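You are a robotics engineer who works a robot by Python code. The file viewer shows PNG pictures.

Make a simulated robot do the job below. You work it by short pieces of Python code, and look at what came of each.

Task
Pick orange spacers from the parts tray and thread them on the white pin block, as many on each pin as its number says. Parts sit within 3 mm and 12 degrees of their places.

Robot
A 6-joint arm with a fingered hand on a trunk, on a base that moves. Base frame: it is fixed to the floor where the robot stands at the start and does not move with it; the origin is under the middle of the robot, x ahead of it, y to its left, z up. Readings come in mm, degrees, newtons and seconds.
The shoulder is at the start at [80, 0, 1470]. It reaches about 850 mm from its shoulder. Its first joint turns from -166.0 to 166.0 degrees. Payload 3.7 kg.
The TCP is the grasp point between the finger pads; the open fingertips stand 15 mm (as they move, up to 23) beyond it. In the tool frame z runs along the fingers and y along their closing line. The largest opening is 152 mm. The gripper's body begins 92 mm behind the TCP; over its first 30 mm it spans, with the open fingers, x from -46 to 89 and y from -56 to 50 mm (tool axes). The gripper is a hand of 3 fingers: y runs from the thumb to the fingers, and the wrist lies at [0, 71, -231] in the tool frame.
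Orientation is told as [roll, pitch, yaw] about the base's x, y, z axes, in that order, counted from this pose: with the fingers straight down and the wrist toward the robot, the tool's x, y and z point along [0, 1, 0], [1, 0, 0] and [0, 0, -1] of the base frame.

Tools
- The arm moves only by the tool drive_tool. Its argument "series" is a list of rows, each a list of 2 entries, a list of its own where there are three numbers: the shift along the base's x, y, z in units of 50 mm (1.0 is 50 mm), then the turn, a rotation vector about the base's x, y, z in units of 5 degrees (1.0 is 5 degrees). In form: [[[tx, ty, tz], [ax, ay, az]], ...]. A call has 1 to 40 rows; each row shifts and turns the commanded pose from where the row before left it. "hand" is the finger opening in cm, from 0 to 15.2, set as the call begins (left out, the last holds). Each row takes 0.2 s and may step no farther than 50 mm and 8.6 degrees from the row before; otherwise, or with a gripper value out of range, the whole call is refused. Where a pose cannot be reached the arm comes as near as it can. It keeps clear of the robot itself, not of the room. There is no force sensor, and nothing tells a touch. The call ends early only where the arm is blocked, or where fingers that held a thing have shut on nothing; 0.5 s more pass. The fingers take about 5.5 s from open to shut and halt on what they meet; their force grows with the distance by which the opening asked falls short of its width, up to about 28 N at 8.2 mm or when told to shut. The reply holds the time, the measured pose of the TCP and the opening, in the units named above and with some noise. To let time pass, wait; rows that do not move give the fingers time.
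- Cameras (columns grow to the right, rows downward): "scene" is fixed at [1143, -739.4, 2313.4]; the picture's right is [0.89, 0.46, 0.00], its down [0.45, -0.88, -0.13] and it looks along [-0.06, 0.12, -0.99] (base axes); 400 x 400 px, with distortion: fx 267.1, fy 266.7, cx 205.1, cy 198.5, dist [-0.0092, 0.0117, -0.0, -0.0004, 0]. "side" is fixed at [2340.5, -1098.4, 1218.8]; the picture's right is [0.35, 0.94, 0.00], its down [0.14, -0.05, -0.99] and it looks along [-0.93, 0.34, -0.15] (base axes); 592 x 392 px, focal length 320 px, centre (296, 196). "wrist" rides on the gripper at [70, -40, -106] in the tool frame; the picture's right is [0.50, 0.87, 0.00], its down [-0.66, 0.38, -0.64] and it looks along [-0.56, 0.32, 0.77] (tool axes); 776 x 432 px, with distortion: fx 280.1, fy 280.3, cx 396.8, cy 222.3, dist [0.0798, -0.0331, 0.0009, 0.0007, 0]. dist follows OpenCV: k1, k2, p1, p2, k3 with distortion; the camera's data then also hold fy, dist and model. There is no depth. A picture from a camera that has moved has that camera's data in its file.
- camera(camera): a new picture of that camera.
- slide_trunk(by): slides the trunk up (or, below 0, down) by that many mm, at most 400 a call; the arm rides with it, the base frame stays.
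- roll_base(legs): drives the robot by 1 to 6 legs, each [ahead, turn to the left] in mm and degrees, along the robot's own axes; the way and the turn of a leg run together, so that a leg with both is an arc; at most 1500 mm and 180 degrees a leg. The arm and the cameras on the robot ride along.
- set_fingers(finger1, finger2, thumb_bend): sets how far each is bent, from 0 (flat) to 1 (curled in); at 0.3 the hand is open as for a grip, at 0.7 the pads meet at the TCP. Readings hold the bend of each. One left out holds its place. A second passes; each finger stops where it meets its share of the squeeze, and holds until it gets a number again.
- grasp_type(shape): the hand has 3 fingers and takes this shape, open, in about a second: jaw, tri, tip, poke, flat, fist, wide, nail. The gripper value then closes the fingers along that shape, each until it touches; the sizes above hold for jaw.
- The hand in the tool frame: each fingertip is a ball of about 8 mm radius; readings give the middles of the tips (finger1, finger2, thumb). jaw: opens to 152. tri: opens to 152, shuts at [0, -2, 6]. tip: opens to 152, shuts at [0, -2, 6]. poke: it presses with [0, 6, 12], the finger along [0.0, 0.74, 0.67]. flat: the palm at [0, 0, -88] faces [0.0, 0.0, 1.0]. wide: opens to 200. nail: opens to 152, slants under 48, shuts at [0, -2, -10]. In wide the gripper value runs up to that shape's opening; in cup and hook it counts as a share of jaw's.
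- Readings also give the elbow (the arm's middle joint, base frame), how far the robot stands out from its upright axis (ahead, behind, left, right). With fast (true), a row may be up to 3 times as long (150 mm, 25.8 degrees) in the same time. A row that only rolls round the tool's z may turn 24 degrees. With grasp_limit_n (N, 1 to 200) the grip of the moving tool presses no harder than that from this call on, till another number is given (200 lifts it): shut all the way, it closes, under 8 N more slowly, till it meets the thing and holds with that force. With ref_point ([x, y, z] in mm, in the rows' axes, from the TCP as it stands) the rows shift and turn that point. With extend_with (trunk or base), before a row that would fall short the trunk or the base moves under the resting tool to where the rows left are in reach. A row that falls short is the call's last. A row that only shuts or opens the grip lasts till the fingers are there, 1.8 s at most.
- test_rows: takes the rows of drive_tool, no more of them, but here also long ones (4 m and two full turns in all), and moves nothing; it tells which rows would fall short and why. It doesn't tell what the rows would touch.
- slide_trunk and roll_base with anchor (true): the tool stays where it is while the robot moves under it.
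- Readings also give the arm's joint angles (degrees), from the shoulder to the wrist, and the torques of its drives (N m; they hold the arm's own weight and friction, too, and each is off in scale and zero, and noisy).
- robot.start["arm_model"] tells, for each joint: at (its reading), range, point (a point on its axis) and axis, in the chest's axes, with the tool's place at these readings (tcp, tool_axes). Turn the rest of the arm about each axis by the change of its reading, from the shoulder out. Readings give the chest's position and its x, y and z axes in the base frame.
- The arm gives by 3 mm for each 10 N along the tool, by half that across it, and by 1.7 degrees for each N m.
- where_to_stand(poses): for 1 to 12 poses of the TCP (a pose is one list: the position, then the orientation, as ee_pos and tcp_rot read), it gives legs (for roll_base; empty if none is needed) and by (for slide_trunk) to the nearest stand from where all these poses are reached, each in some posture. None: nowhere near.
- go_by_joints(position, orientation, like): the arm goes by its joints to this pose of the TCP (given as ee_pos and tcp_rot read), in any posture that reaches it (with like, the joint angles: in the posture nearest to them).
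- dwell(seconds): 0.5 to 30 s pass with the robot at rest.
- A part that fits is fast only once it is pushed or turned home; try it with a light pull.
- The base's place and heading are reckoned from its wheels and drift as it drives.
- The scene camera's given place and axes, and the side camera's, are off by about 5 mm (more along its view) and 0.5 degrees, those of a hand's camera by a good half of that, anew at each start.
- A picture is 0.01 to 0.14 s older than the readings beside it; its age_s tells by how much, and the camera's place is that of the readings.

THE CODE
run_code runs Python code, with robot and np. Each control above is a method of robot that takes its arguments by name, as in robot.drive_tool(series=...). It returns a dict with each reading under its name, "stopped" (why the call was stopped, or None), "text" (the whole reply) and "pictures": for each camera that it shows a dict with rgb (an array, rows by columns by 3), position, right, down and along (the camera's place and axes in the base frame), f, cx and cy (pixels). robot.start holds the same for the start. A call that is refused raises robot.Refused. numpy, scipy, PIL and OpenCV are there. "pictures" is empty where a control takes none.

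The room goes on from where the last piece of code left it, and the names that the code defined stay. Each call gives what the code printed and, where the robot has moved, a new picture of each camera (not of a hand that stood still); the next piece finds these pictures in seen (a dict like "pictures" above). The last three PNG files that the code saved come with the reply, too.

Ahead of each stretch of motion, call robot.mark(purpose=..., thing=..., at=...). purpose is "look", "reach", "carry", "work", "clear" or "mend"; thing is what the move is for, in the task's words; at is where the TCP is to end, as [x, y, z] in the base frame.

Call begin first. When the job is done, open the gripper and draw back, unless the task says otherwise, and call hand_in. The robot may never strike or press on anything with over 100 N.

Request:
begin()

```text
The code runs in /workdir/runs/start0.
clock: 0.0
ee_pos: [329.5, 4.3, 798.2]
tcp_rot: [0.0, -0.1, -0.1]
grip_width: 152.0
shape: jaw
bend: [0.3, 0.3, 0.3]
fingertips: [[72.9, 42.4, 5.5], [-73.4, 42.6, 5.7], [0.5, -84.0, 5.7]]
joint angles: [-0.6, 7.5, 0.0, 66.2, 0.4, -113.7, 0.6]
joint torques: [0.38, 6.28, -0.31, 3.08, 0.17, -0.51, -0.11]
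elbow: [157.8, -0.4, 1134.5]
trunk travel left (down, up): [-830.0, 10.0]
robot x, y, heading: [-0.5, 1.4, 0.3]
stands out: [451.0, 268.0, 304.0, 304.0]
chest position: [0.2, -0.0, 1468.1]
chest axes: [[1.0, 0.0, 0.0], [0.0, 1.0, 0.0], [0.0, 0.0, 1.0]]
at 0 s; pictures: scene, wrist, side
```

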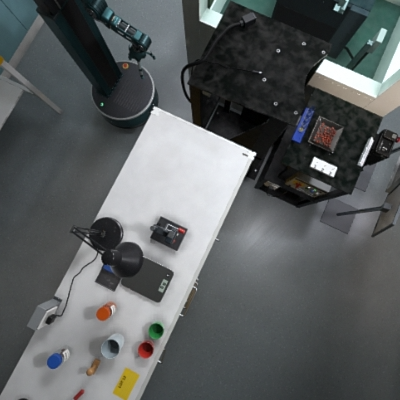

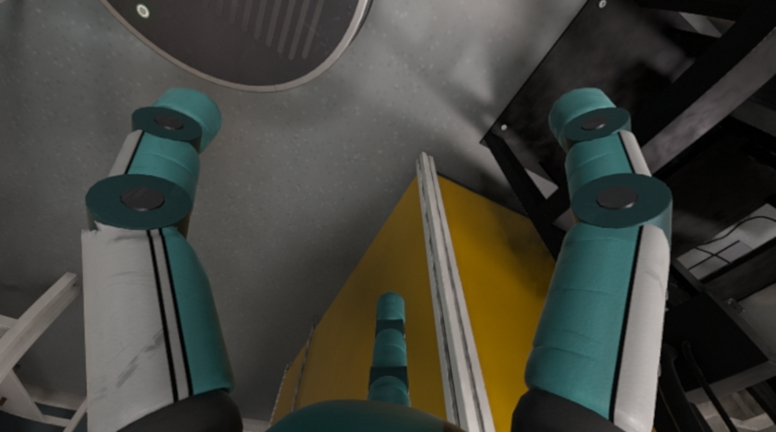

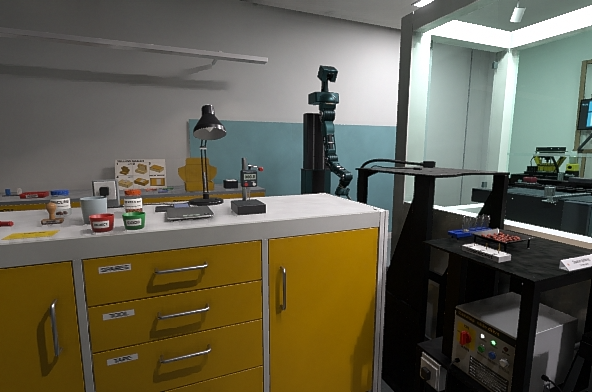

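```python
import numpy as np, cv2
from PIL import Image
s=robot.start
for k,v in s.items():
    if k not in('pictures',): print(k, v)
P=s['pictures']
for k,v in P.items():
    print(k,{a:(b if a!='rgb' else b.shape) for a,b in v.items()})
def up(rgb,box,sc,name):
    x0,y0,x1,y1=box
    im=Image.fromarray(rgb).crop(box).resize((int((x1-x0)*sc),int((y1-y0)*sc)),Image.BICUBIC); im.save(name)
up(P['scene']['rgb'],(270,80,400,210),8,'a.png')
up(P['side']['rgb'],(420,190,592,290),7,'b.png')
up(P['scene']['rgb'],(0,0,400,400),3,'c.png')
```

```text
stopped None
text clock: 0.0
ee_pos: [329.5, 4.3, 798.2]
tcp_rot: [0.0, -0.1, -0.1]
grip_width: 152.0
shape: jaw
bend: [0.3, 0.3, 0.3]
fingertips: [[72.9, 42.4, 5.5], [-73.4, 42.6, 5.7], [0.5, -84.0, 5.7]]
joint angles: [-0.6, 7.5, 0.0, 66.2, 0.4, -113.7, 0.6]
joint torques: [0.38, 6.28, -0.31, 3.08, 0.17, -0.51, -0.11]
elbow: [157.8, -0.4, 1134.5]
trunk travel left (down, up): [-830.0, 10.0]
robot x, y, heading: [-0.5, 1.4, 0.3]
stands out: [451.0, 268.0, 304.0, 304.0]
chest position: [0.2, -0.0, 1468.1]
chest axes: [[1.0, 0.0, 0.0], [0.0, 1.0, 0.0], [0.0, 0.0, 1.0]]
clock 0.0
ee_pos [329.5, 4.3, 798.2]
tcp_rot [0.0, -0.1, -0.1]
grip_width 152.0
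shape jaw
bend [0.3, 0.3, 0.3]
fingertips [[72.9, 42.4, 5.5], [-73.4, 42.6, 5.7], [0.5, -84.0, 5.7]]
joint angles [-0.6, 7.5, 0.0, 66.2, 0.4, -113.7, 0.6]
joint torques [0.38, 6.28, -0.31, 3.08, 0.17, -0.51, -0.11]
elbow [157.8, -0.4, 1134.5]
trunk travel left (down, up) [-830.0, 10.0]
robot x, y, heading [-0.5, 1.4, 0.3]
stands out [451.0, 268.0, 304.0, 304.0]
chest position [0.2, -0.0, 1468.1]
chest axes [[1.0, 0.0, 0.0], [0.0, 1.0, 0.0], [0.0, 0.0, 1.0]]
arm_model {'at': [-0.6, 7.47, 0.0, 66.22, 0.4, -113.66, 0.59], 'range': [[-164.0, 164.0], [-66.0, 124.0], [0.0, 0.0], [2.0, 147.0], [-164.0, 164.0], [-115.0, 55.0], [-172.0, 172.0]], 'point': [[80.0, 0.0, 98.3], [80.0, 0.0, 0.1], [93.3, 0.1, -101.5], [159.1, 0.8, -333.8], [229.6, 1.6, -391.0], [400.4, 3.3, -441.0], [355.4, 3.3, -494.6]], 'axis': [[0.0, 0.0, -1.0], [0.0104, -0.9999, 0.0], [0.0, 0.0, 0.0], [0.0104, -0.9999, 0.0], [0.9597, 0.01, -0.281], [0.0085, -0.9999, -0.0066], [-0.6425, -0.0004, -0.7663]], 'slides': [False, False, False, False, False, False, False], 'tcp': [329.8, 3.3, -671.6], 'tool_axes': [[-0.0006, 1.0, 0.0], [1.0, 0.0006, 0.0003], [0.0003, 0.0, -1.0]]}
scene {'position': array([1143. , -739.4, 2313.4]), 'right': array([0.8902, 0.4556, 0.    ]), 'down': array([ 0.4515, -0.8822, -0.134 ]), 'along': array([-0.061 ,  0.1192, -0.991 ]), 'f': 267.1, 'cx': 205.1, 'cy': 198.5, 'fy': 266.7, 'dist': array([-0.0092,  0.0117, -0.    , -0.0004,  0.    ]), 'model': 'radial', 'age_s': 0.07, 'rgb': (400, 400, 3)}
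wrist {'position': array([289.4,  72.9, 904.2]), 'right': array([0.8655, 0.5008, 0.0015]), 'down': array([ 0.3824, -0.6628,  0.6437]), 'along': array([ 0.3233, -0.5567, -0.7653]), 'f': 280.1, 'cx': 396.8, 'cy': 222.3, 'fy': 280.3, 'dist': array([ 0.0798, -0.0331,  0.0009,  0.0007,  0.    ]), 'model': 'radial', 'age_s': 0.076, 'rgb': (432, 776, 3)}
side {'position': array([ 2340.5, -1098.4,  1218.8]), 'right': array([0.3472, 0.9378, 0.    ]), 'down': array([ 0.1368, -0.0507, -0.9893]), 'along': array([-0.9277,  0.3435, -0.1459]), 'f': 319.9, 'cx': 296.0, 'cy': 196.0, 'age_s': 0.074, 'rgb': (392, 592, 3)}
at 0 s; pictures: a.png, b.png, c.png
```

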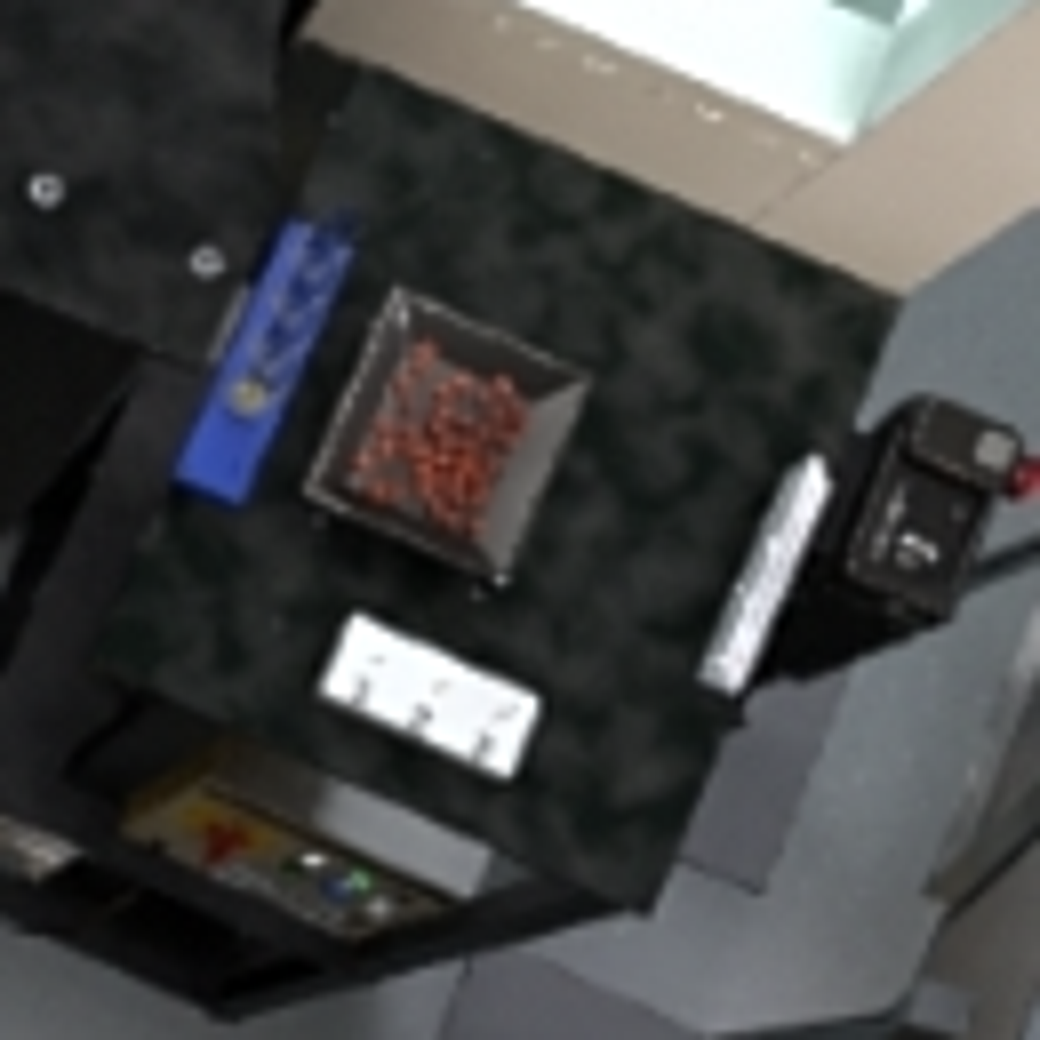

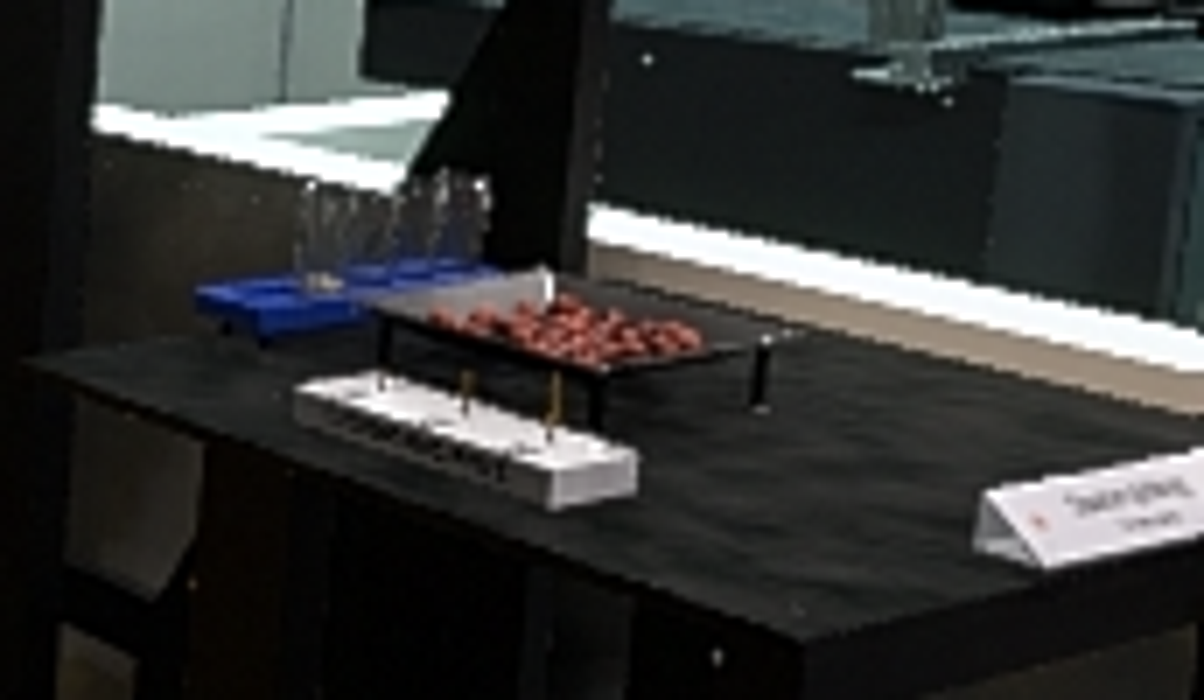

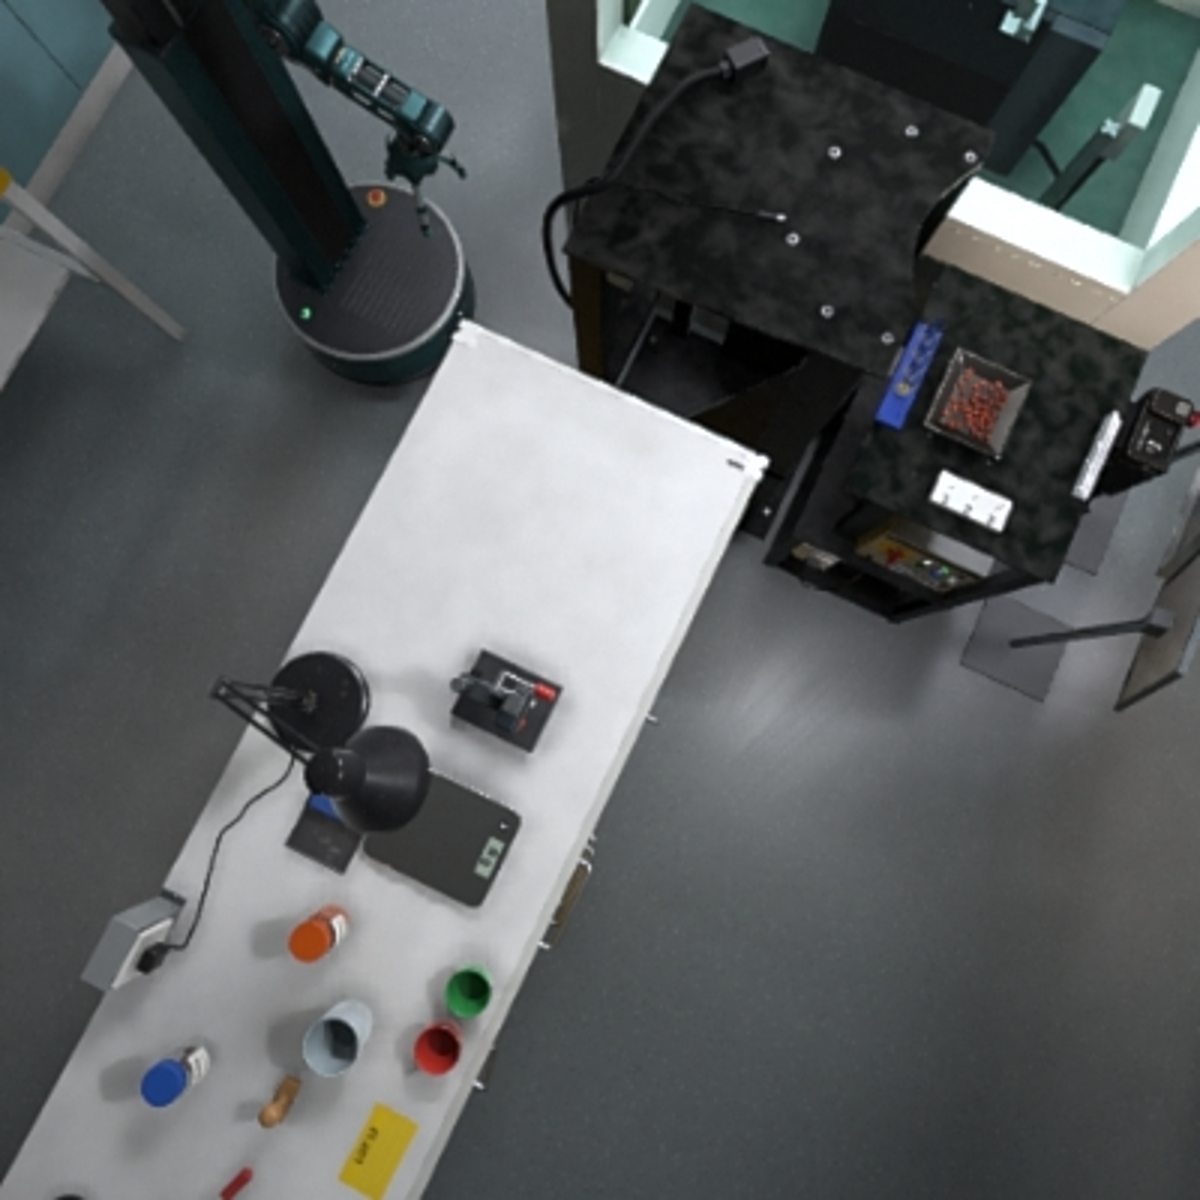

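```python
def K_of(c): return np.array([[c['f'],0,c['cx']],[0,c.get('fy',c['f']),c['cy']],[0,0,1.]])
def D_of(c): return np.array(c.get('dist',np.zeros(5)),float)
def R_of(c): return np.array([c['right'],c['down'],c['along']],float)
def ray(c,u,v):
    p=cv2.undistortPoints(np.array([[[u,v]]],float),K_of(c),D_of(c))[0,0]
    d=R_of(c).T@np.array([p[0],p[1],1.]); return np.array(c['position'],float),d/np.linalg.norm(d)
def onz(c,u,v,z):
    o,d=ray(c,u,v); return o+d*(z-o[2])/d[2]
def proj(c,X):
    X=np.atleast_2d(np.array(X,float)); Y=(X-c['position'])@R_of(c).T
    return cv2.projectPoints(Y,np.zeros(3),np.zeros(3),K_of(c),D_of(c))[0][:,0]
def tri(obs):
    A=np.zeros((3,3));b=np.zeros(3);rs=[]
    for c,u,v in obs:
        o,d=ray(c,u,v);M=np.eye(3)-np.outer(d,d);A+=M;b+=M@o;rs.append((o,M))
    X=np.linalg.solve(A,b); return X,[round(float(np.linalg.norm(M@(X-o))),1) for o,M in rs]
np.set_printoptions(precision=1,suppress=True)
sc,sd=P['scene'],P['side']
A=lambda x,y:(sc,270+x/8-.5,80+y/8-.5)
B=lambda x,y:(sd,420+x/7-.5,190+y/7-.5)
print('block near right',tri([A(510,779),B(552,472)]))
print('block far right',tri([A(541,697),B(637,449)]))
print('block near left',tri([A(319,692),B(296,387)]))
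print('tray near right',tri([A(503,583),B(603,372)]))
print('tray far right',tri([A(590,372),B(795,335)]))
print('tray far left',tri([A(397,288),B(547,268)]))
print('table near right',tri([A(652,912),B(808,642)]))
print('table near left',tri([A(85,668),B(20,362)]))
C=lambda x,y:(sc,x/3-.5,y/3-.5)
print('bench corner',tri([C(767,460),(sd,387,210)]))
for p in [(465,322),(767,460),(420,1199),(0,1175)]: print(p,onz(*C(*p),900))
for p in [(185,337),(380,385),(890,620),(770,565),(1045,700),(960,660),(1120,710),(1199,1199),(0,1199),(0,600),(0,230),(130,70)]: print(p,onz(*C(*p),0))
up(P['side']['rgb'],(0,0,592,392),2.5,'b.png')
```

```text
block near right (array([1630.3, -134.9,  870.4]), [1.3, 1.3])
block far right (array([1625.5,  -72.7,  872.8]), [1.2, 1.2])
block near left (array([1488.1, -137.8,  870.4]), [2.3, 2.3])
tray near right (array([1565.2,  -16.9,  887.8]), [1.4, 1.4])
tray far right (array([1555.1,  147. ,  889.9]), [2.3, 2.3])
tray far left (array([1411.4,  143.1,  892.4]), [0.5, 0.5])
table near right (array([1765.7, -165.5,  846.1]), [2.7, 2.7])
table near left (array([1339.9, -186.4,  847.5]), [3.9, 3.9])
bench corner (array([1182.4, -240.8,  952.9]), [1.6, 1.6])
(465, 322) [ 567.  -236.3  900. ]
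(767, 460) [1184.8 -219.9  900. ]
(420, 1199) [ 1221.2 -1590.    900. ]
(0, 1175) [  599.7 -1862.5   900. ]
(185, 337) [-537.4 -347.5    0. ]
(380, 385) [  68.  -210.5    0. ]
(890, 620) [1738.1 -159.6    0. ]
(770, 565) [1357.1 -172.2    0. ]
(1045, 700) [2230.7 -167.1    0. ]
(960, 660) [1966.6 -173.2    0. ]
(1120, 710) [2433.5  -95.4    0. ]
(1199, 1199) [ 3098.6 -1189.3     0. ]
(0, 1199) [  286.  -2625.2     0. ]
(0, 600) [ -594.8 -1287.6     0. ]
(0, 230) [-1227.1  -308.2     0. ]
(130, 70) [-1159.1   345.7     0. ]
at 0 s; pictures: b.png
```

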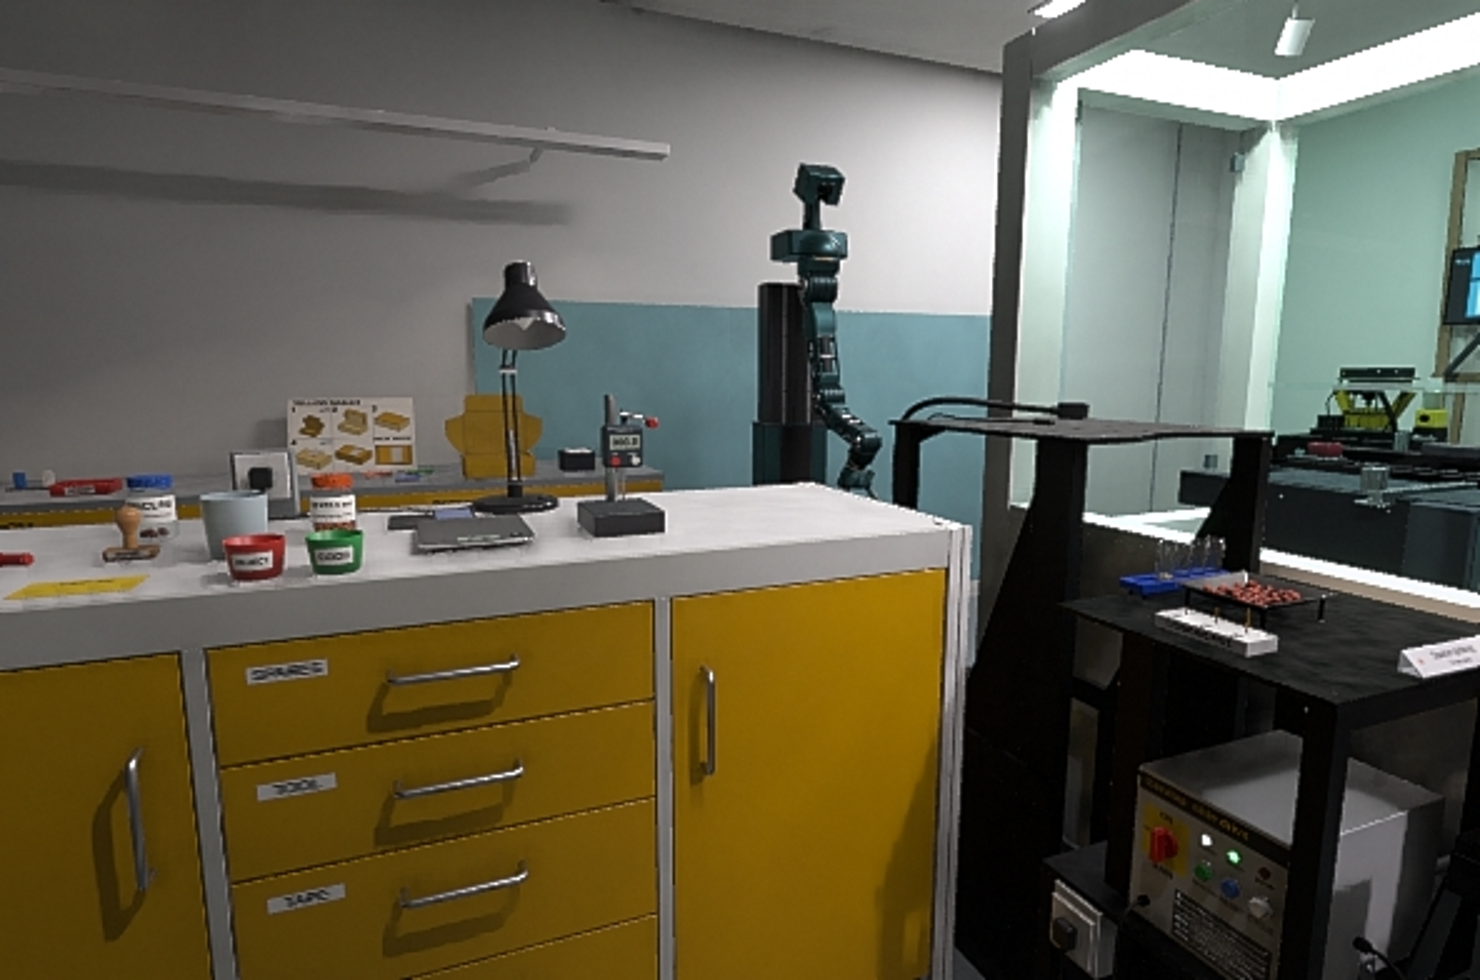

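```python
def ortho(c,z,xr,yr,mm,name=None,grid=500):
    xs=np.arange(xr[0],xr[1],mm);ys=np.arange(yr[1],yr[0],-mm)
    X,Y=np.meshgrid(xs,ys);Q=np.stack([X,Y,np.full_like(X,z,dtype=float)],-1).reshape(-1,3).astype(float)
    Yc=(Q-c['position'])@R_of(c).T
    x=Yc[:,0]/Yc[:,2];y=Yc[:,1]/Yc[:,2];r2=x*x+y*y;k1,k2,p1,p2,k3=D_of(c)
    ok=(Yc[:,2]>1)&(r2<3.2)
    rad=1+k1*r2+k2*r2*r2+k3*r2**3
    xd=x*rad+2*p1*x*y+p2*(r2+2*x*x);yd=y*rad+p1*(r2+2*y*y)+2*p2*x*y
    K=K_of(c);u=K[0,0]*xd+K[0,2];v=K[1,1]*yd+K[1,2]
    u[~ok]=-100
    im=cv2.remap(c['rgb'],u.reshape(X.shape).astype(np.float32),v.reshape(X.shape).astype(np.float32),cv2.INTER_CUBIC)
    im=np.ascontiguousarray(im)
    if grid:
        for gx in np.arange(np.ceil(xr[0]/grid)*grid,xr[1],grid):
            i=int(round((gx-xr[0])/mm));cv2.line(im,(i,0),(i,im.shape[0]),(0,255,255),1);cv2.putText(im,str(int(gx)),(i+2,12),0,.45,(255,255,0),1)
        for gy in np.arange(np.ceil(yr[0]/grid)*grid,yr[1],grid):
            j=int(round((yr[1]-gy)/mm));cv2.line(im,(0,j),(im.shape[1],j),(0,255,255),1);cv2.putText(im,str(int(gy)),(2,j-2),0,.45,(255,255,0),1)
    if name: Image.fromarray(im).save(name)
    return im
ortho(P['wrist'],0,(-2000,3000),(-4500,1000),5,'a.png')
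ortho(sc,0,(-2000,3500),(-3000,1500),5,'b.png')
up(P['wrist']['rgb'],(0,0,776,432),2,'c.png')
print(robot.where_to_stand(poses=[[1500,70,900,0,0,90],[1560,-100,900,0,0,90]]))
```

```text
{'stopped': None, 'text': 'legs: None\nby: None', 'legs': None, 'by': None, 'pictures': {}}
at 0 s; pictures: scene, wrist, side, a.png, b.png, c.png
```

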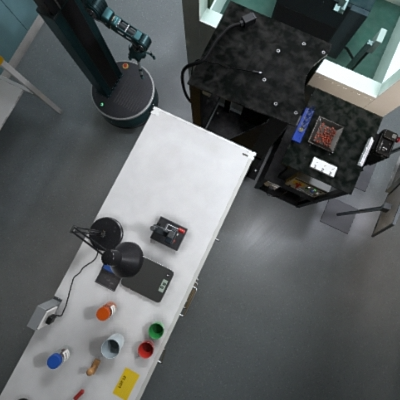

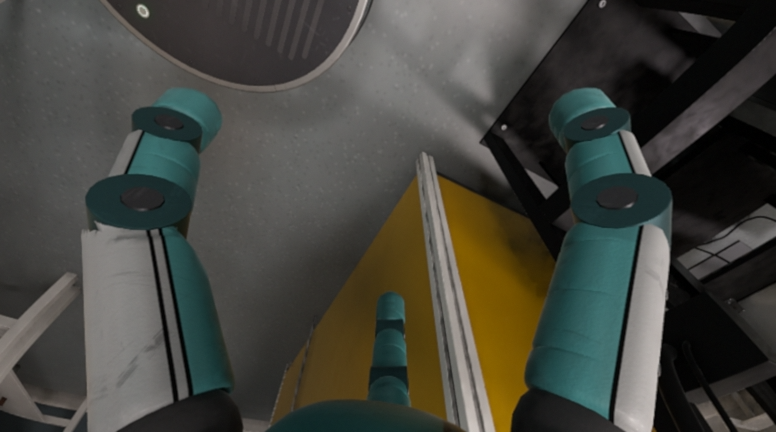

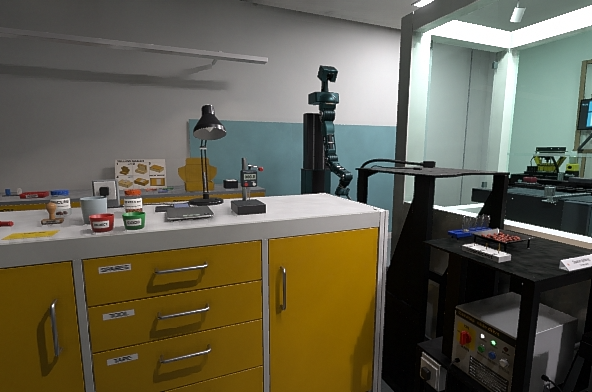

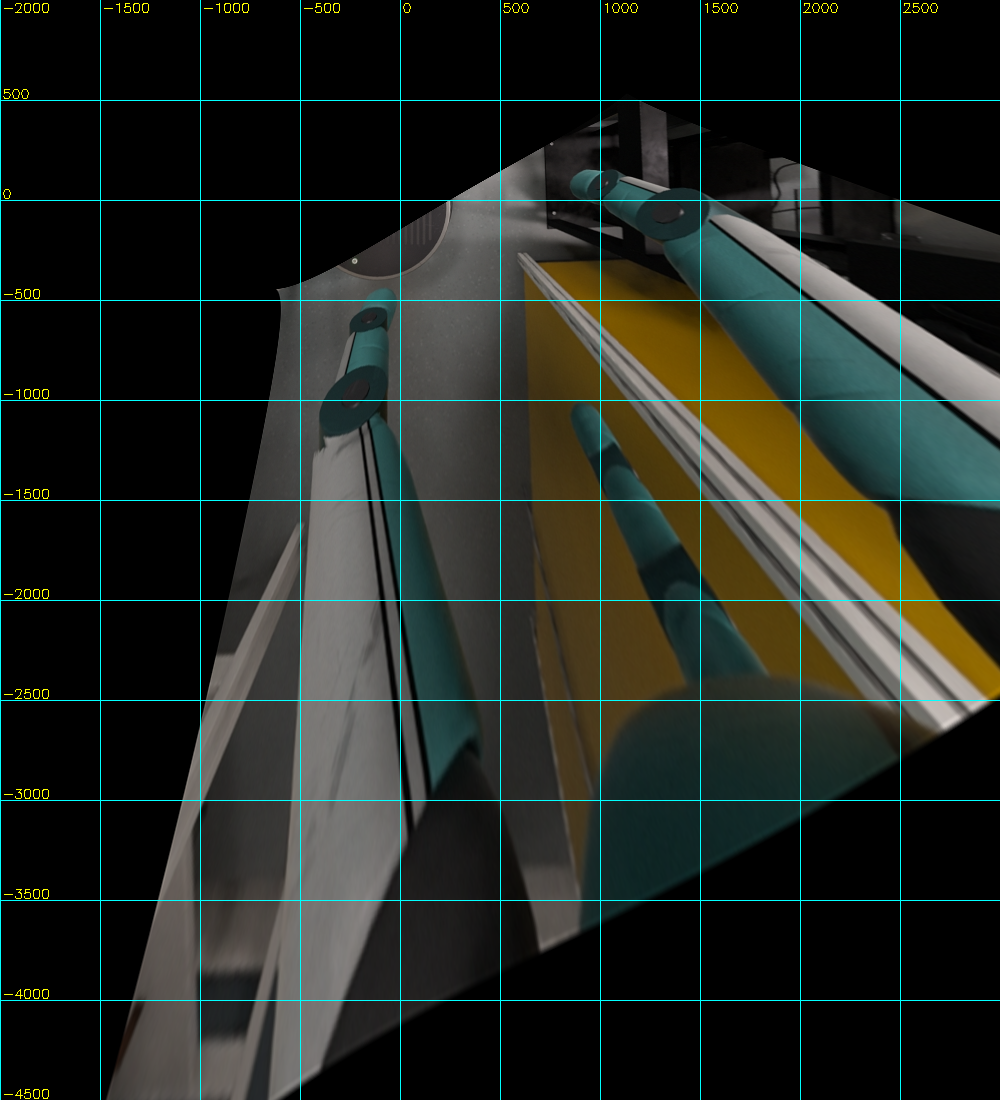

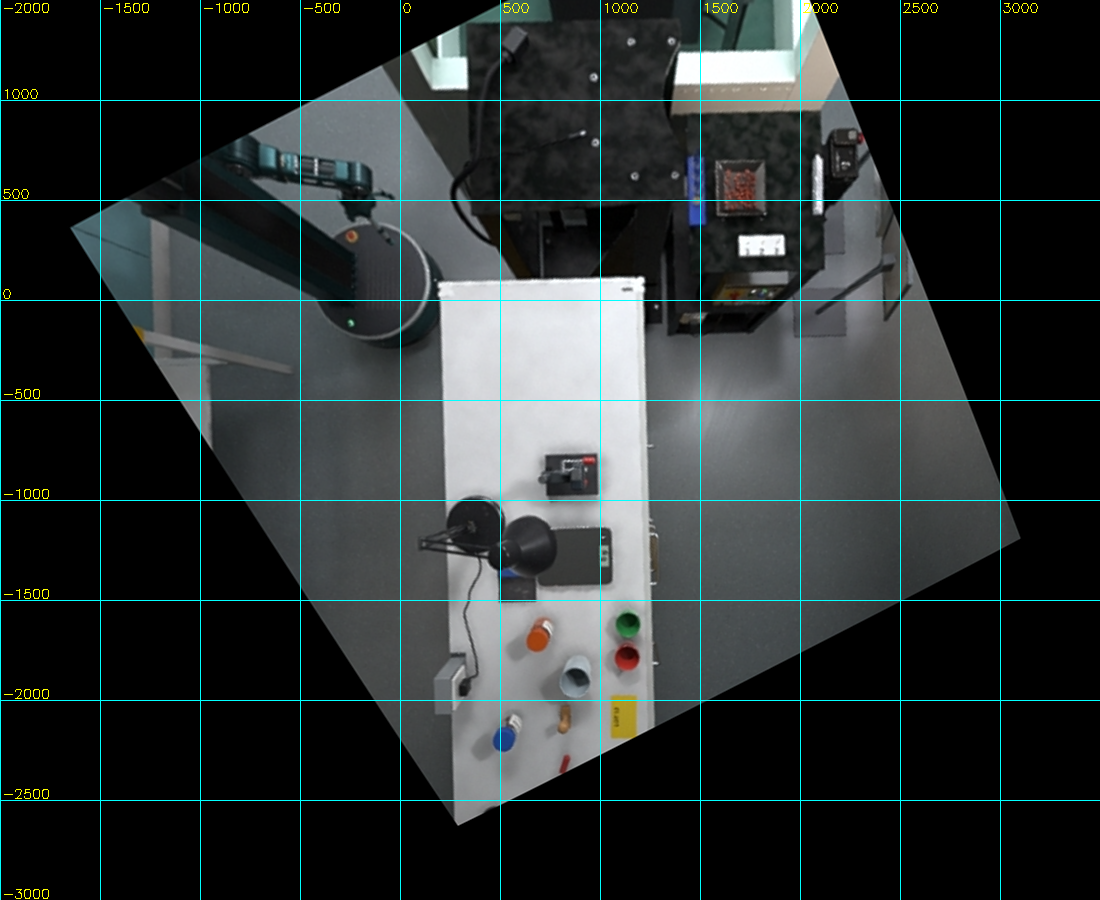

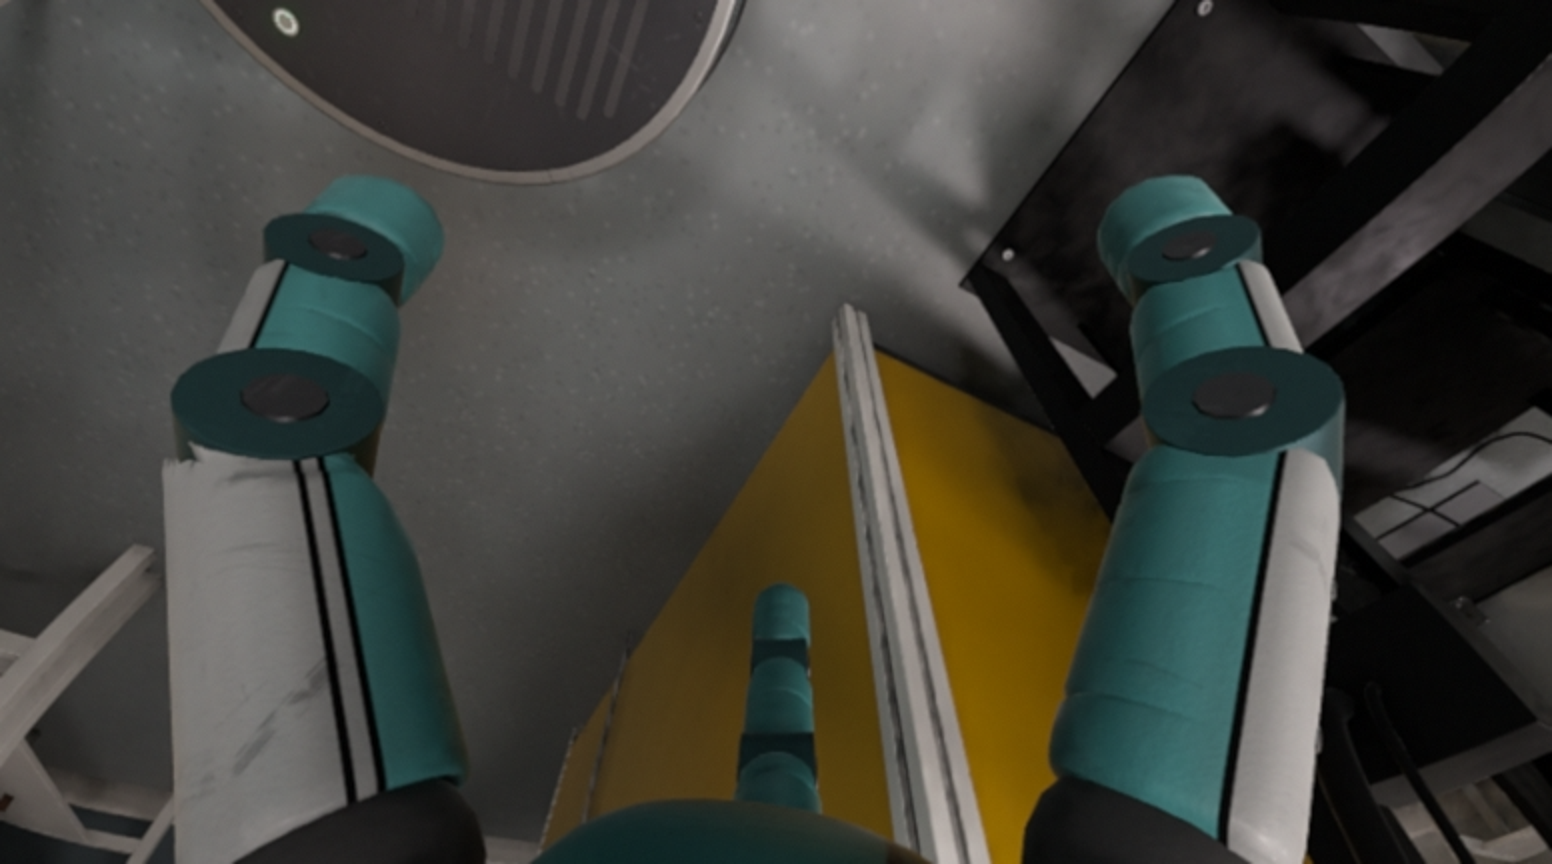

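```python
from scipy.spatial.transform import Rotation as Rot
from scipy.optimize import least_squares
AM=s['arm_model']; q0=np.array(AM['at']); RG=np.array(AM['range'])
T0=np.array([[0,1,0],[1,0,0],[0,0,-1.]]).T
def Rtool(rpy): return Rot.from_euler('xyz',rpy,degrees=True).as_matrix()@T0
def fk(q,pts=False):
    R=np.eye(3);t=np.zeros(3);out=[]
    for i in range(7):
        a=np.array(AM['axis'][i]);p=np.array(AM['point'][i]);out.append(R@p+t)
        if i==2: continue
        Ri=Rot.from_rotvec(a/np.linalg.norm(a)*np.radians(q[i]-q0[i])).as_matrix()
        t=t+R@(p-Ri@p);R=R@Ri
    res=(R@np.array(AM['tcp'])+t,R@np.array(AM['tool_axes']).T)
    return res+(out,) if pts else res
ix=[0,1,3,4,5,6]
def ik(p,R,qi):
    def f(x):
        q=np.zeros(7);q[ix]=x;a,b=fk(q)
        return np.r_[a-p,200*Rot.from_matrix(b@R.T).as_rotvec()]
    r=least_squares(f,np.clip(np.array(qi,float)[ix],RG[ix,0]+.1,RG[ix,1]-.1),bounds=(RG[ix,0],RG[ix,1]))
    q=np.zeros(7);q[ix]=r.x;return q,np.linalg.norm(r.fun)
q=q0
for t in np.linspace(0,1,13):
    p=np.array([330,4,-670])+np.array([40,0,250])*t**2; q,e=ik(p,Rtool([0,0,120*t]),q);print(p,120*t,q,round(e,1))
# the high black table
print(tri([C(567,250),(sd,892/2.5,422/2.5)]),tri([C(888,378),(sd,1085/2.5,440/2.5)]),tri([C(993,132),(sd,1272/2.5,432/2.5)]))
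print(onz(*C(1147,350),847),onz(*C(940,265),847))
print(tri([A(243,505),B(260,312)]),tri([A(178,482),B(197,292)]))
```

```text
[ 330.    4. -670.] 0.0 [  -0.7    7.4    0.    66.7    0.5 -114.1    0.8] 0.0
[ 330.3    4.  -668.3] 10.0 [  -2.9    7.2    0.    67.4   -5.  -114.3   -7.5] 0.0
[ 331.1    4.  -663.1] 20.0 [  -5.1    6.5    0.    69.5  -10.5 -114.7  -16. ] 0.0
[ 332.5    4.  -654.4] 30.0 [  -7.1    5.4    0.    72.9  -16.  -115.   -24.9] 0.5
[ 334.4    4.  -642.2] 40.0 [  -9.     3.9    0.    77.3  -21.4 -115.   -34.3] 1.8
[ 336.9    4.  -626.6] 49.99999999999999 [ -10.7    2.3    0.    82.7  -26.7 -115.   -44.4] 2.3
[ 340.     4.  -607.5] 60.0 [ -12.3    0.8    0.    88.8  -31.6 -115.   -54.9] 1.5
[ 343.6    4.  -584.9] 69.99999999999999 [ -13.7   -0.4    0.    95.3  -36.1 -114.9  -66. ] 0.0
[ 347.8    4.  -558.9] 80.0 [ -14.7   -1.5    0.   102.2  -39.7 -113.9  -77.6] 0.0
[ 352.5    4.  -529.4] 90.0 [ -15.3   -2.2    0.   109.3  -42.3 -112.8  -89.7] 0.0
[ 357.8    4.  -496.4] 99.99999999999999 [ -15.5   -2.     0.   116.5  -43.6 -111.9 -102.4] 0.0
[ 363.6    4.  -459.9] 110.0 [ -15.2   -0.8    0.   123.7  -43.6 -111.7 -115.7] 0.0
[ 370.    4. -420.] 120.0 [ -14.4    1.9    0.   130.6  -42.2 -112.9 -129.5] 0.0
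(array([ 737.4, -129.1, 1106.1]), [3.3, 3.3]) (array([1289.1,  -90.5, 1107.5]), [2.9, 2.9]) (array([1267.4,  378.5, 1107. ]), [1.7, 1.7])
[1744.9  332.8  847. ] [1317.3  311.5  847. ]
(array([1381.8,  -44.9,  876.2]), [1.5, 1.5]) (array([1335.8,  -48.4,  876.4]), [0.8, 0.8])
at 0 s; pictures: none, as the robot has not moved
```

```python
for yaw in (60,90,120,150):
    print('yaw',yaw)
    for dz in (-600,-550,-500,-450,-400,-350,-300,-250):
        row=[]
        for r in (300,350,400,450,500,550,600,650,700):
            q,e=ik(np.array([r,0,dz]),Rtool([0,0,yaw]),[-14,20,0,90,-40,-100,-yaw])
            row.append('%4.0f/%3.0f/%4.0f'%(q[5],q[3],q[6]) if e<.3 else '      -      ')
        print(dz,' | '.join(row))
```

```text
yaw 60
-600       -       |       -       | -113/ 78/ -57 | -109/ 63/ -55 | -100/ 41/ -51 |       -       |       -       |       -       |       -      
-550       -       |       -       |       -       |       -       | -112/ 60/ -59 | -100/ 30/ -52 |       -       |       -       |       -      
-500       -       |       -       |       -       |       -       |       -       | -113/ 51/ -61 |       -       |       -       |       -      
-450       -       |       -       |       -       |       -       |       -       |       -       | -109/ 31/ -58 |       -       |       -      
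-400       -       |       -       |       -       |       -       |       -       |       -       |       -       |       -       |       -      
-350       -       |       -       |       -       |       -       |       -       |       -       |       -       |       -       |       -      
-300       -       |       -       |       -       |       -       |       -       |       -       |       -       |       -       |       -      
-250       -       |       -       |       -       |       -       |       -       |       -       |       -       |       -       |       -      
yaw 90
-600 -103/103/ -77 | -101/ 95/ -80 |  -98/ 85/ -81 |  -95/ 73/ -80 |  -90/ 57/ -77 |  -79/ 29/ -69 |       -       |       -       |       -      
-550 -111/114/ -84 | -109/106/ -87 | -107/ 97/ -88 | -104/ 85/ -87 |  -99/ 71/ -85 |  -92/ 53/ -81 |       -       |       -       |       -      
-500       -       |       -       | -115/106/ -96 | -111/ 95/ -95 | -107/ 82/ -92 | -101/ 66/ -89 |  -92/ 41/ -82 |       -       |       -      
-450       -       |       -       |       -       |       -       | -115/ 90/-100 | -109/ 75/ -95 | -101/ 55/ -90 |       -       |       -      
-400       -       |       -       |       -       |       -       |       -       |       -       | -109/ 63/ -96 |  -96/ 33/ -86 |       -      
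-350       -       |       -       |       -       |       -       |       -       |       -       | -115/ 69/-102 | -104/ 44/ -93 |       -      
-300       -       |       -       |       -       |       -       |       -       |       -       |       -       | -110/ 49/ -99 |       -      
-250       -       |       -       |       -       |       -       |       -       |       -       |       -       | -115/ 51/-103 |       -      
yaw 120
-600  -83/108/ -99 |  -82/101/-103 |  -80/ 93/-105 |  -77/ 83/-105 |  -74/ 70/-104 |  -68/ 52/-100 |       -       |       -       |       -      
-550  -91/119/-106 |  -90/112/-110 |  -88/104/-112 |  -86/ 94/-112 |  -83/ 82/-111 |  -78/ 67/-109 |  -70/ 46/-103 |       -       |       -      
-500 -100/129/-113 |  -99/121/-117 |  -97/113/-118 |  -95/103/-118 |  -91/ 92/-117 |  -86/ 78/-115 |  -80/ 60/-111 |  -67/ 29/-102 |       -      
-450 -109/138/-122 | -108/130/-124 | -106/121/-125 | -103/111/-125 |  -99/100/-124 |  -94/ 86/-121 |  -88/ 70/-117 |  -79/ 47/-111 |       -      
-400       -       |       -       | -114/128/-133 | -111/117/-132 | -107/106/-130 | -102/ 93/-127 |  -96/ 77/-123 |  -87/ 57/-117 |       -      
-350       -       |       -       |       -       |       -       | -114/110/-136 | -109/ 97/-132 | -102/ 82/-128 |  -94/ 63/-123 |  -80/ 31/-113
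-300       -       |       -       |       -       |       -       |       -       | -115/100/-138 | -108/ 85/-133 | -100/ 67/-127 |  -87/ 39/-118
-250       -       |       -       |       -       |       -       |       -       |       -       | -113/ 87/-137 | -105/ 69/-131 |  -93/ 42/-122
yaw 150
-600  -61/111/-129 |  -61/105/-133 |  -61/ 98/-136 |  -60/ 89/-137 |  -57/ 78/-136 |  -53/ 63/-134 |  -44/ 41/-129 |       -       |       -      
-550  -70/122/-135 |  -71/116/-139 |  -71/109/-141 |  -70/100/-142 |  -67/ 89/-142 |  -63/ 76/-140 |  -57/ 59/-138 |  -44/ 29/-129 |       -      
-500  -80/133/-140 |  -81/126/-144 |  -81/118/-145 |  -80/109/-146 |  -77/ 99/-146 |  -73/ 86/-145 |  -67/ 71/-143 |  -58/ 50/-139 |       -      
-450  -92/142/-146 |  -92/135/-149 |  -92/127/-150 |  -90/117/-150 |  -87/106/-150 |  -82/ 94/-149 |  -77/ 80/-147 |  -69/ 62/-144 |  -53/ 29/-137
-400       -       | -104/142/-154 | -103/133/-155 | -100/124/-155 |  -96/113/-154 |  -91/100/-152 |  -85/ 86/-150 |  -77/ 69/-148 |  -65/ 45/-143
-350       -       |       -       | -114/139/-160 | -110/128/-159 | -105/117/-157 | -100/105/-156 |  -93/ 91/-153 |  -85/ 75/-151 |  -74/ 53/-147
-300       -       |       -       |       -       |       -       | -114/120/-162 | -107/108/-159 | -100/ 94/-156 |  -92/ 78/-153 |  -81/ 57/-150
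-250       -       |       -       |       -       |       -       |       -       | -115/109/-162 | -107/ 96/-159 |  -98/ 80/-156 |  -87/ 59/-152
at 0 s; pictures: none, as the robot has not moved
```

```python
rows=[];prev=np.zeros(3)
N=16
for i in range(1,N+1):
    t=i/N; u=max(0,(t-.3)/.7); p=np.array([0,0,200*(u*u*(3-2*u)*.5+.5*u*u)])
    rows.append([list((p-prev)/50),[0,0,120/N/5]]);prev=p
tr=robot.test_rows(series=rows);print(tr['text'])
```

```text
every row is in reach
fingertips at the last pose, as now bent (base frame): [[246.0, 3.0, 992.0], [372.0, 76.0, 992.0], [372.0, -69.0, 992.0]]
at 0 s; pictures: scene, wrist, side
```

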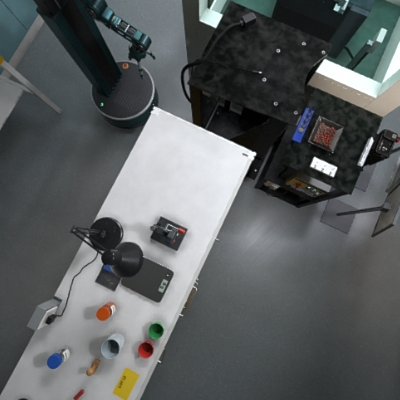

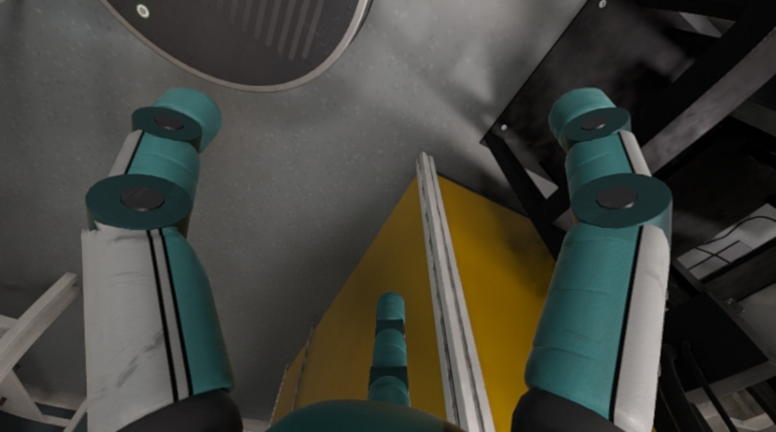

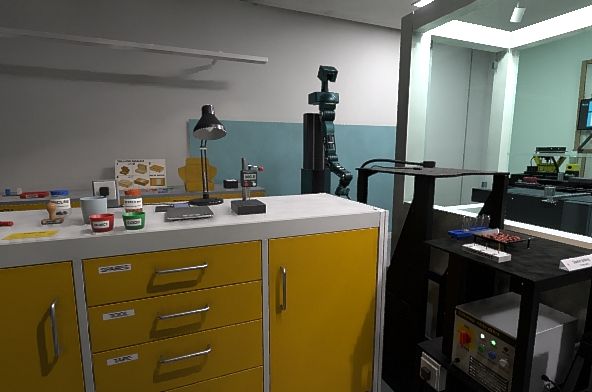

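```python
def brief(r):
    print({k:r.get(k) for k in ('stopped','clock','ee_pos','tcp_rot','grip_width','fingertips','joint angles','robot x, y, heading','stands out','chest position')})
robot.mark(purpose='reach',thing='parts tray',at=[1620,-230,1000])
r=robot.drive_tool(series=rows);brief(r)
r=robot.roll_base(legs=[[0,-88.3],[1500,0]]);brief(r)
w=robot.camera(camera='wrist')['pictures']['wrist']
ortho(w,0,(-1500,3500),(-4500,0),5,'a.png');
```

```text
{'stopped': None, 'clock': 3.7, 'ee_pos': [330.6, 2.9, 998.0], 'tcp_rot': [0.0, 0.0, 120.0], 'grip_width': 152.0, 'fingertips': [[72.9, 42.4, 5.5], [-73.4, 42.6, 5.7], [0.5, -84.0, 5.7]], 'joint angles': [-16.8, -9.1, 0.0, 129.4, -40.4, -104.9, -119.6], 'robot x, y, heading': [-0.5, 1.4, 0.3], 'stands out': [385.0, 268.0, 304.0, 304.0], 'chest position': [0.1, -0.1, 1468.1]}
{'stopped': None, 'clock': 14.8, 'ee_pos': [13.8, -1857.8, 997.1], 'tcp_rot': [-0.1, 0.1, 31.0], 'grip_width': 152.0, 'fingertips': [[72.9, 42.4, 5.5], [-73.4, 42.6, 5.7], [0.5, -84.0, 5.7]], 'joint angles': [-16.7, -9.0, 0.0, 129.3, -40.5, -105.0, -119.5], 'robot x, y, heading': [4.8, -1524.8, -88.7], 'stands out': [386.0, 268.0, 304.0, 304.0], 'chest position': [5.4, -1527.0, 1469.6]}
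at 15 s; pictures: scene, wrist, side, a.png
```

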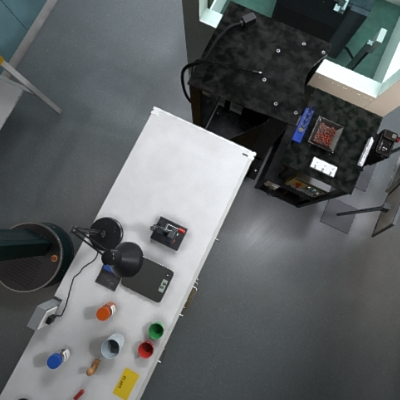

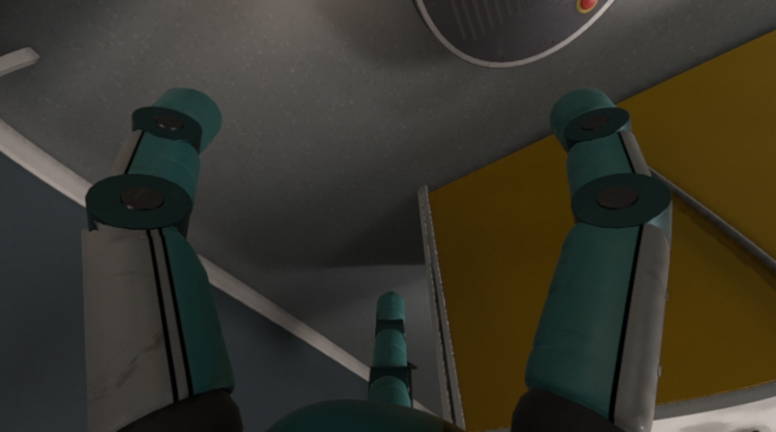

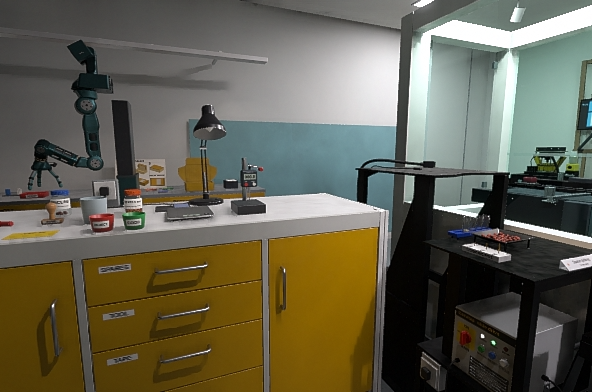

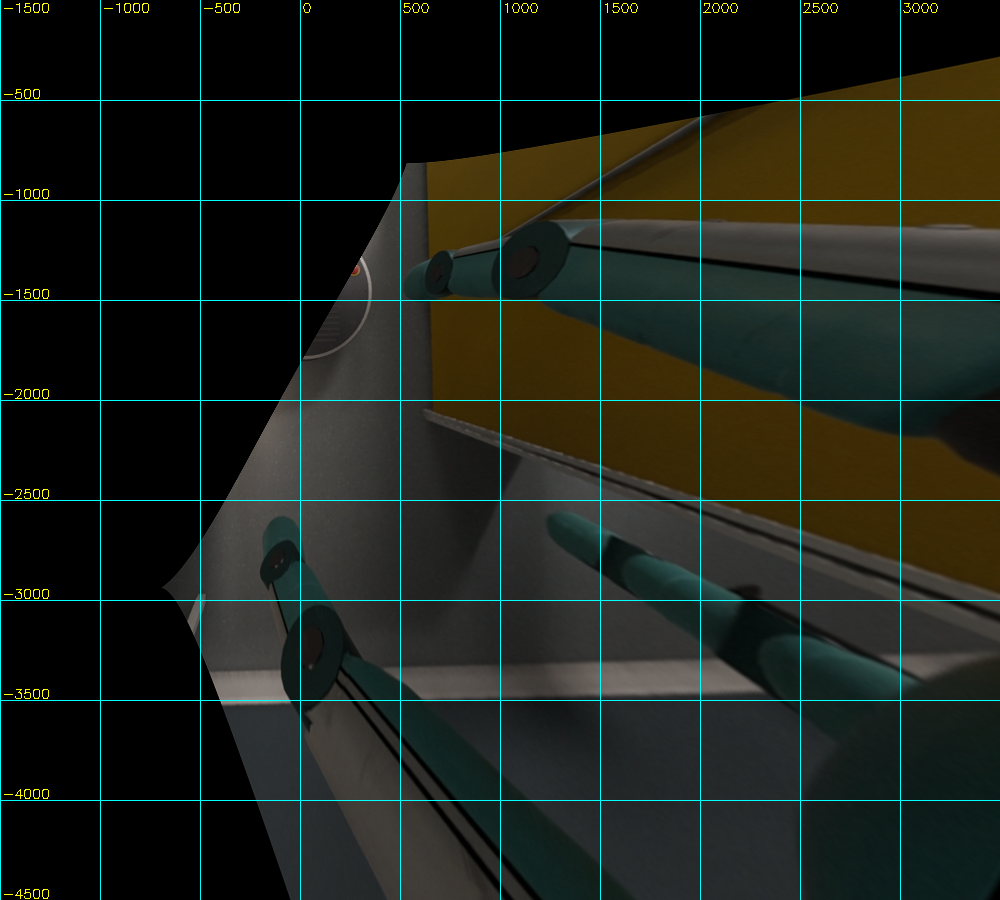

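```python
r=robot.roll_base(legs=[[500,0],[975,90],[350,0]]);brief(r)
w=robot.camera(camera='wrist')['pictures']['wrist']
ortho(w,0,(0,4000),(-3600,500),4,'a.png');
```

```text
{'stopped': None, 'clock': 24.4, 'ee_pos': [1336.4, -2548.2, 1000.0], 'tcp_rot': [-0.2, 0.2, 126.3], 'grip_width': 152.0, 'fingertips': [[72.9, 42.4, 5.5], [-73.4, 42.6, 5.7], [0.5, -84.0, 5.7]], 'joint angles': [-16.7, -9.0, 0.0, 129.3, -40.5, -105.0, -119.5], 'robot x, y, heading': [1007.1, -2585.9, 6.3], 'stands out': [383.0, 268.0, 304.0, 304.0], 'chest position': [1006.4, -2588.6, 1469.3]}
at 24 s; pictures: scene, wrist, side, a.png
```

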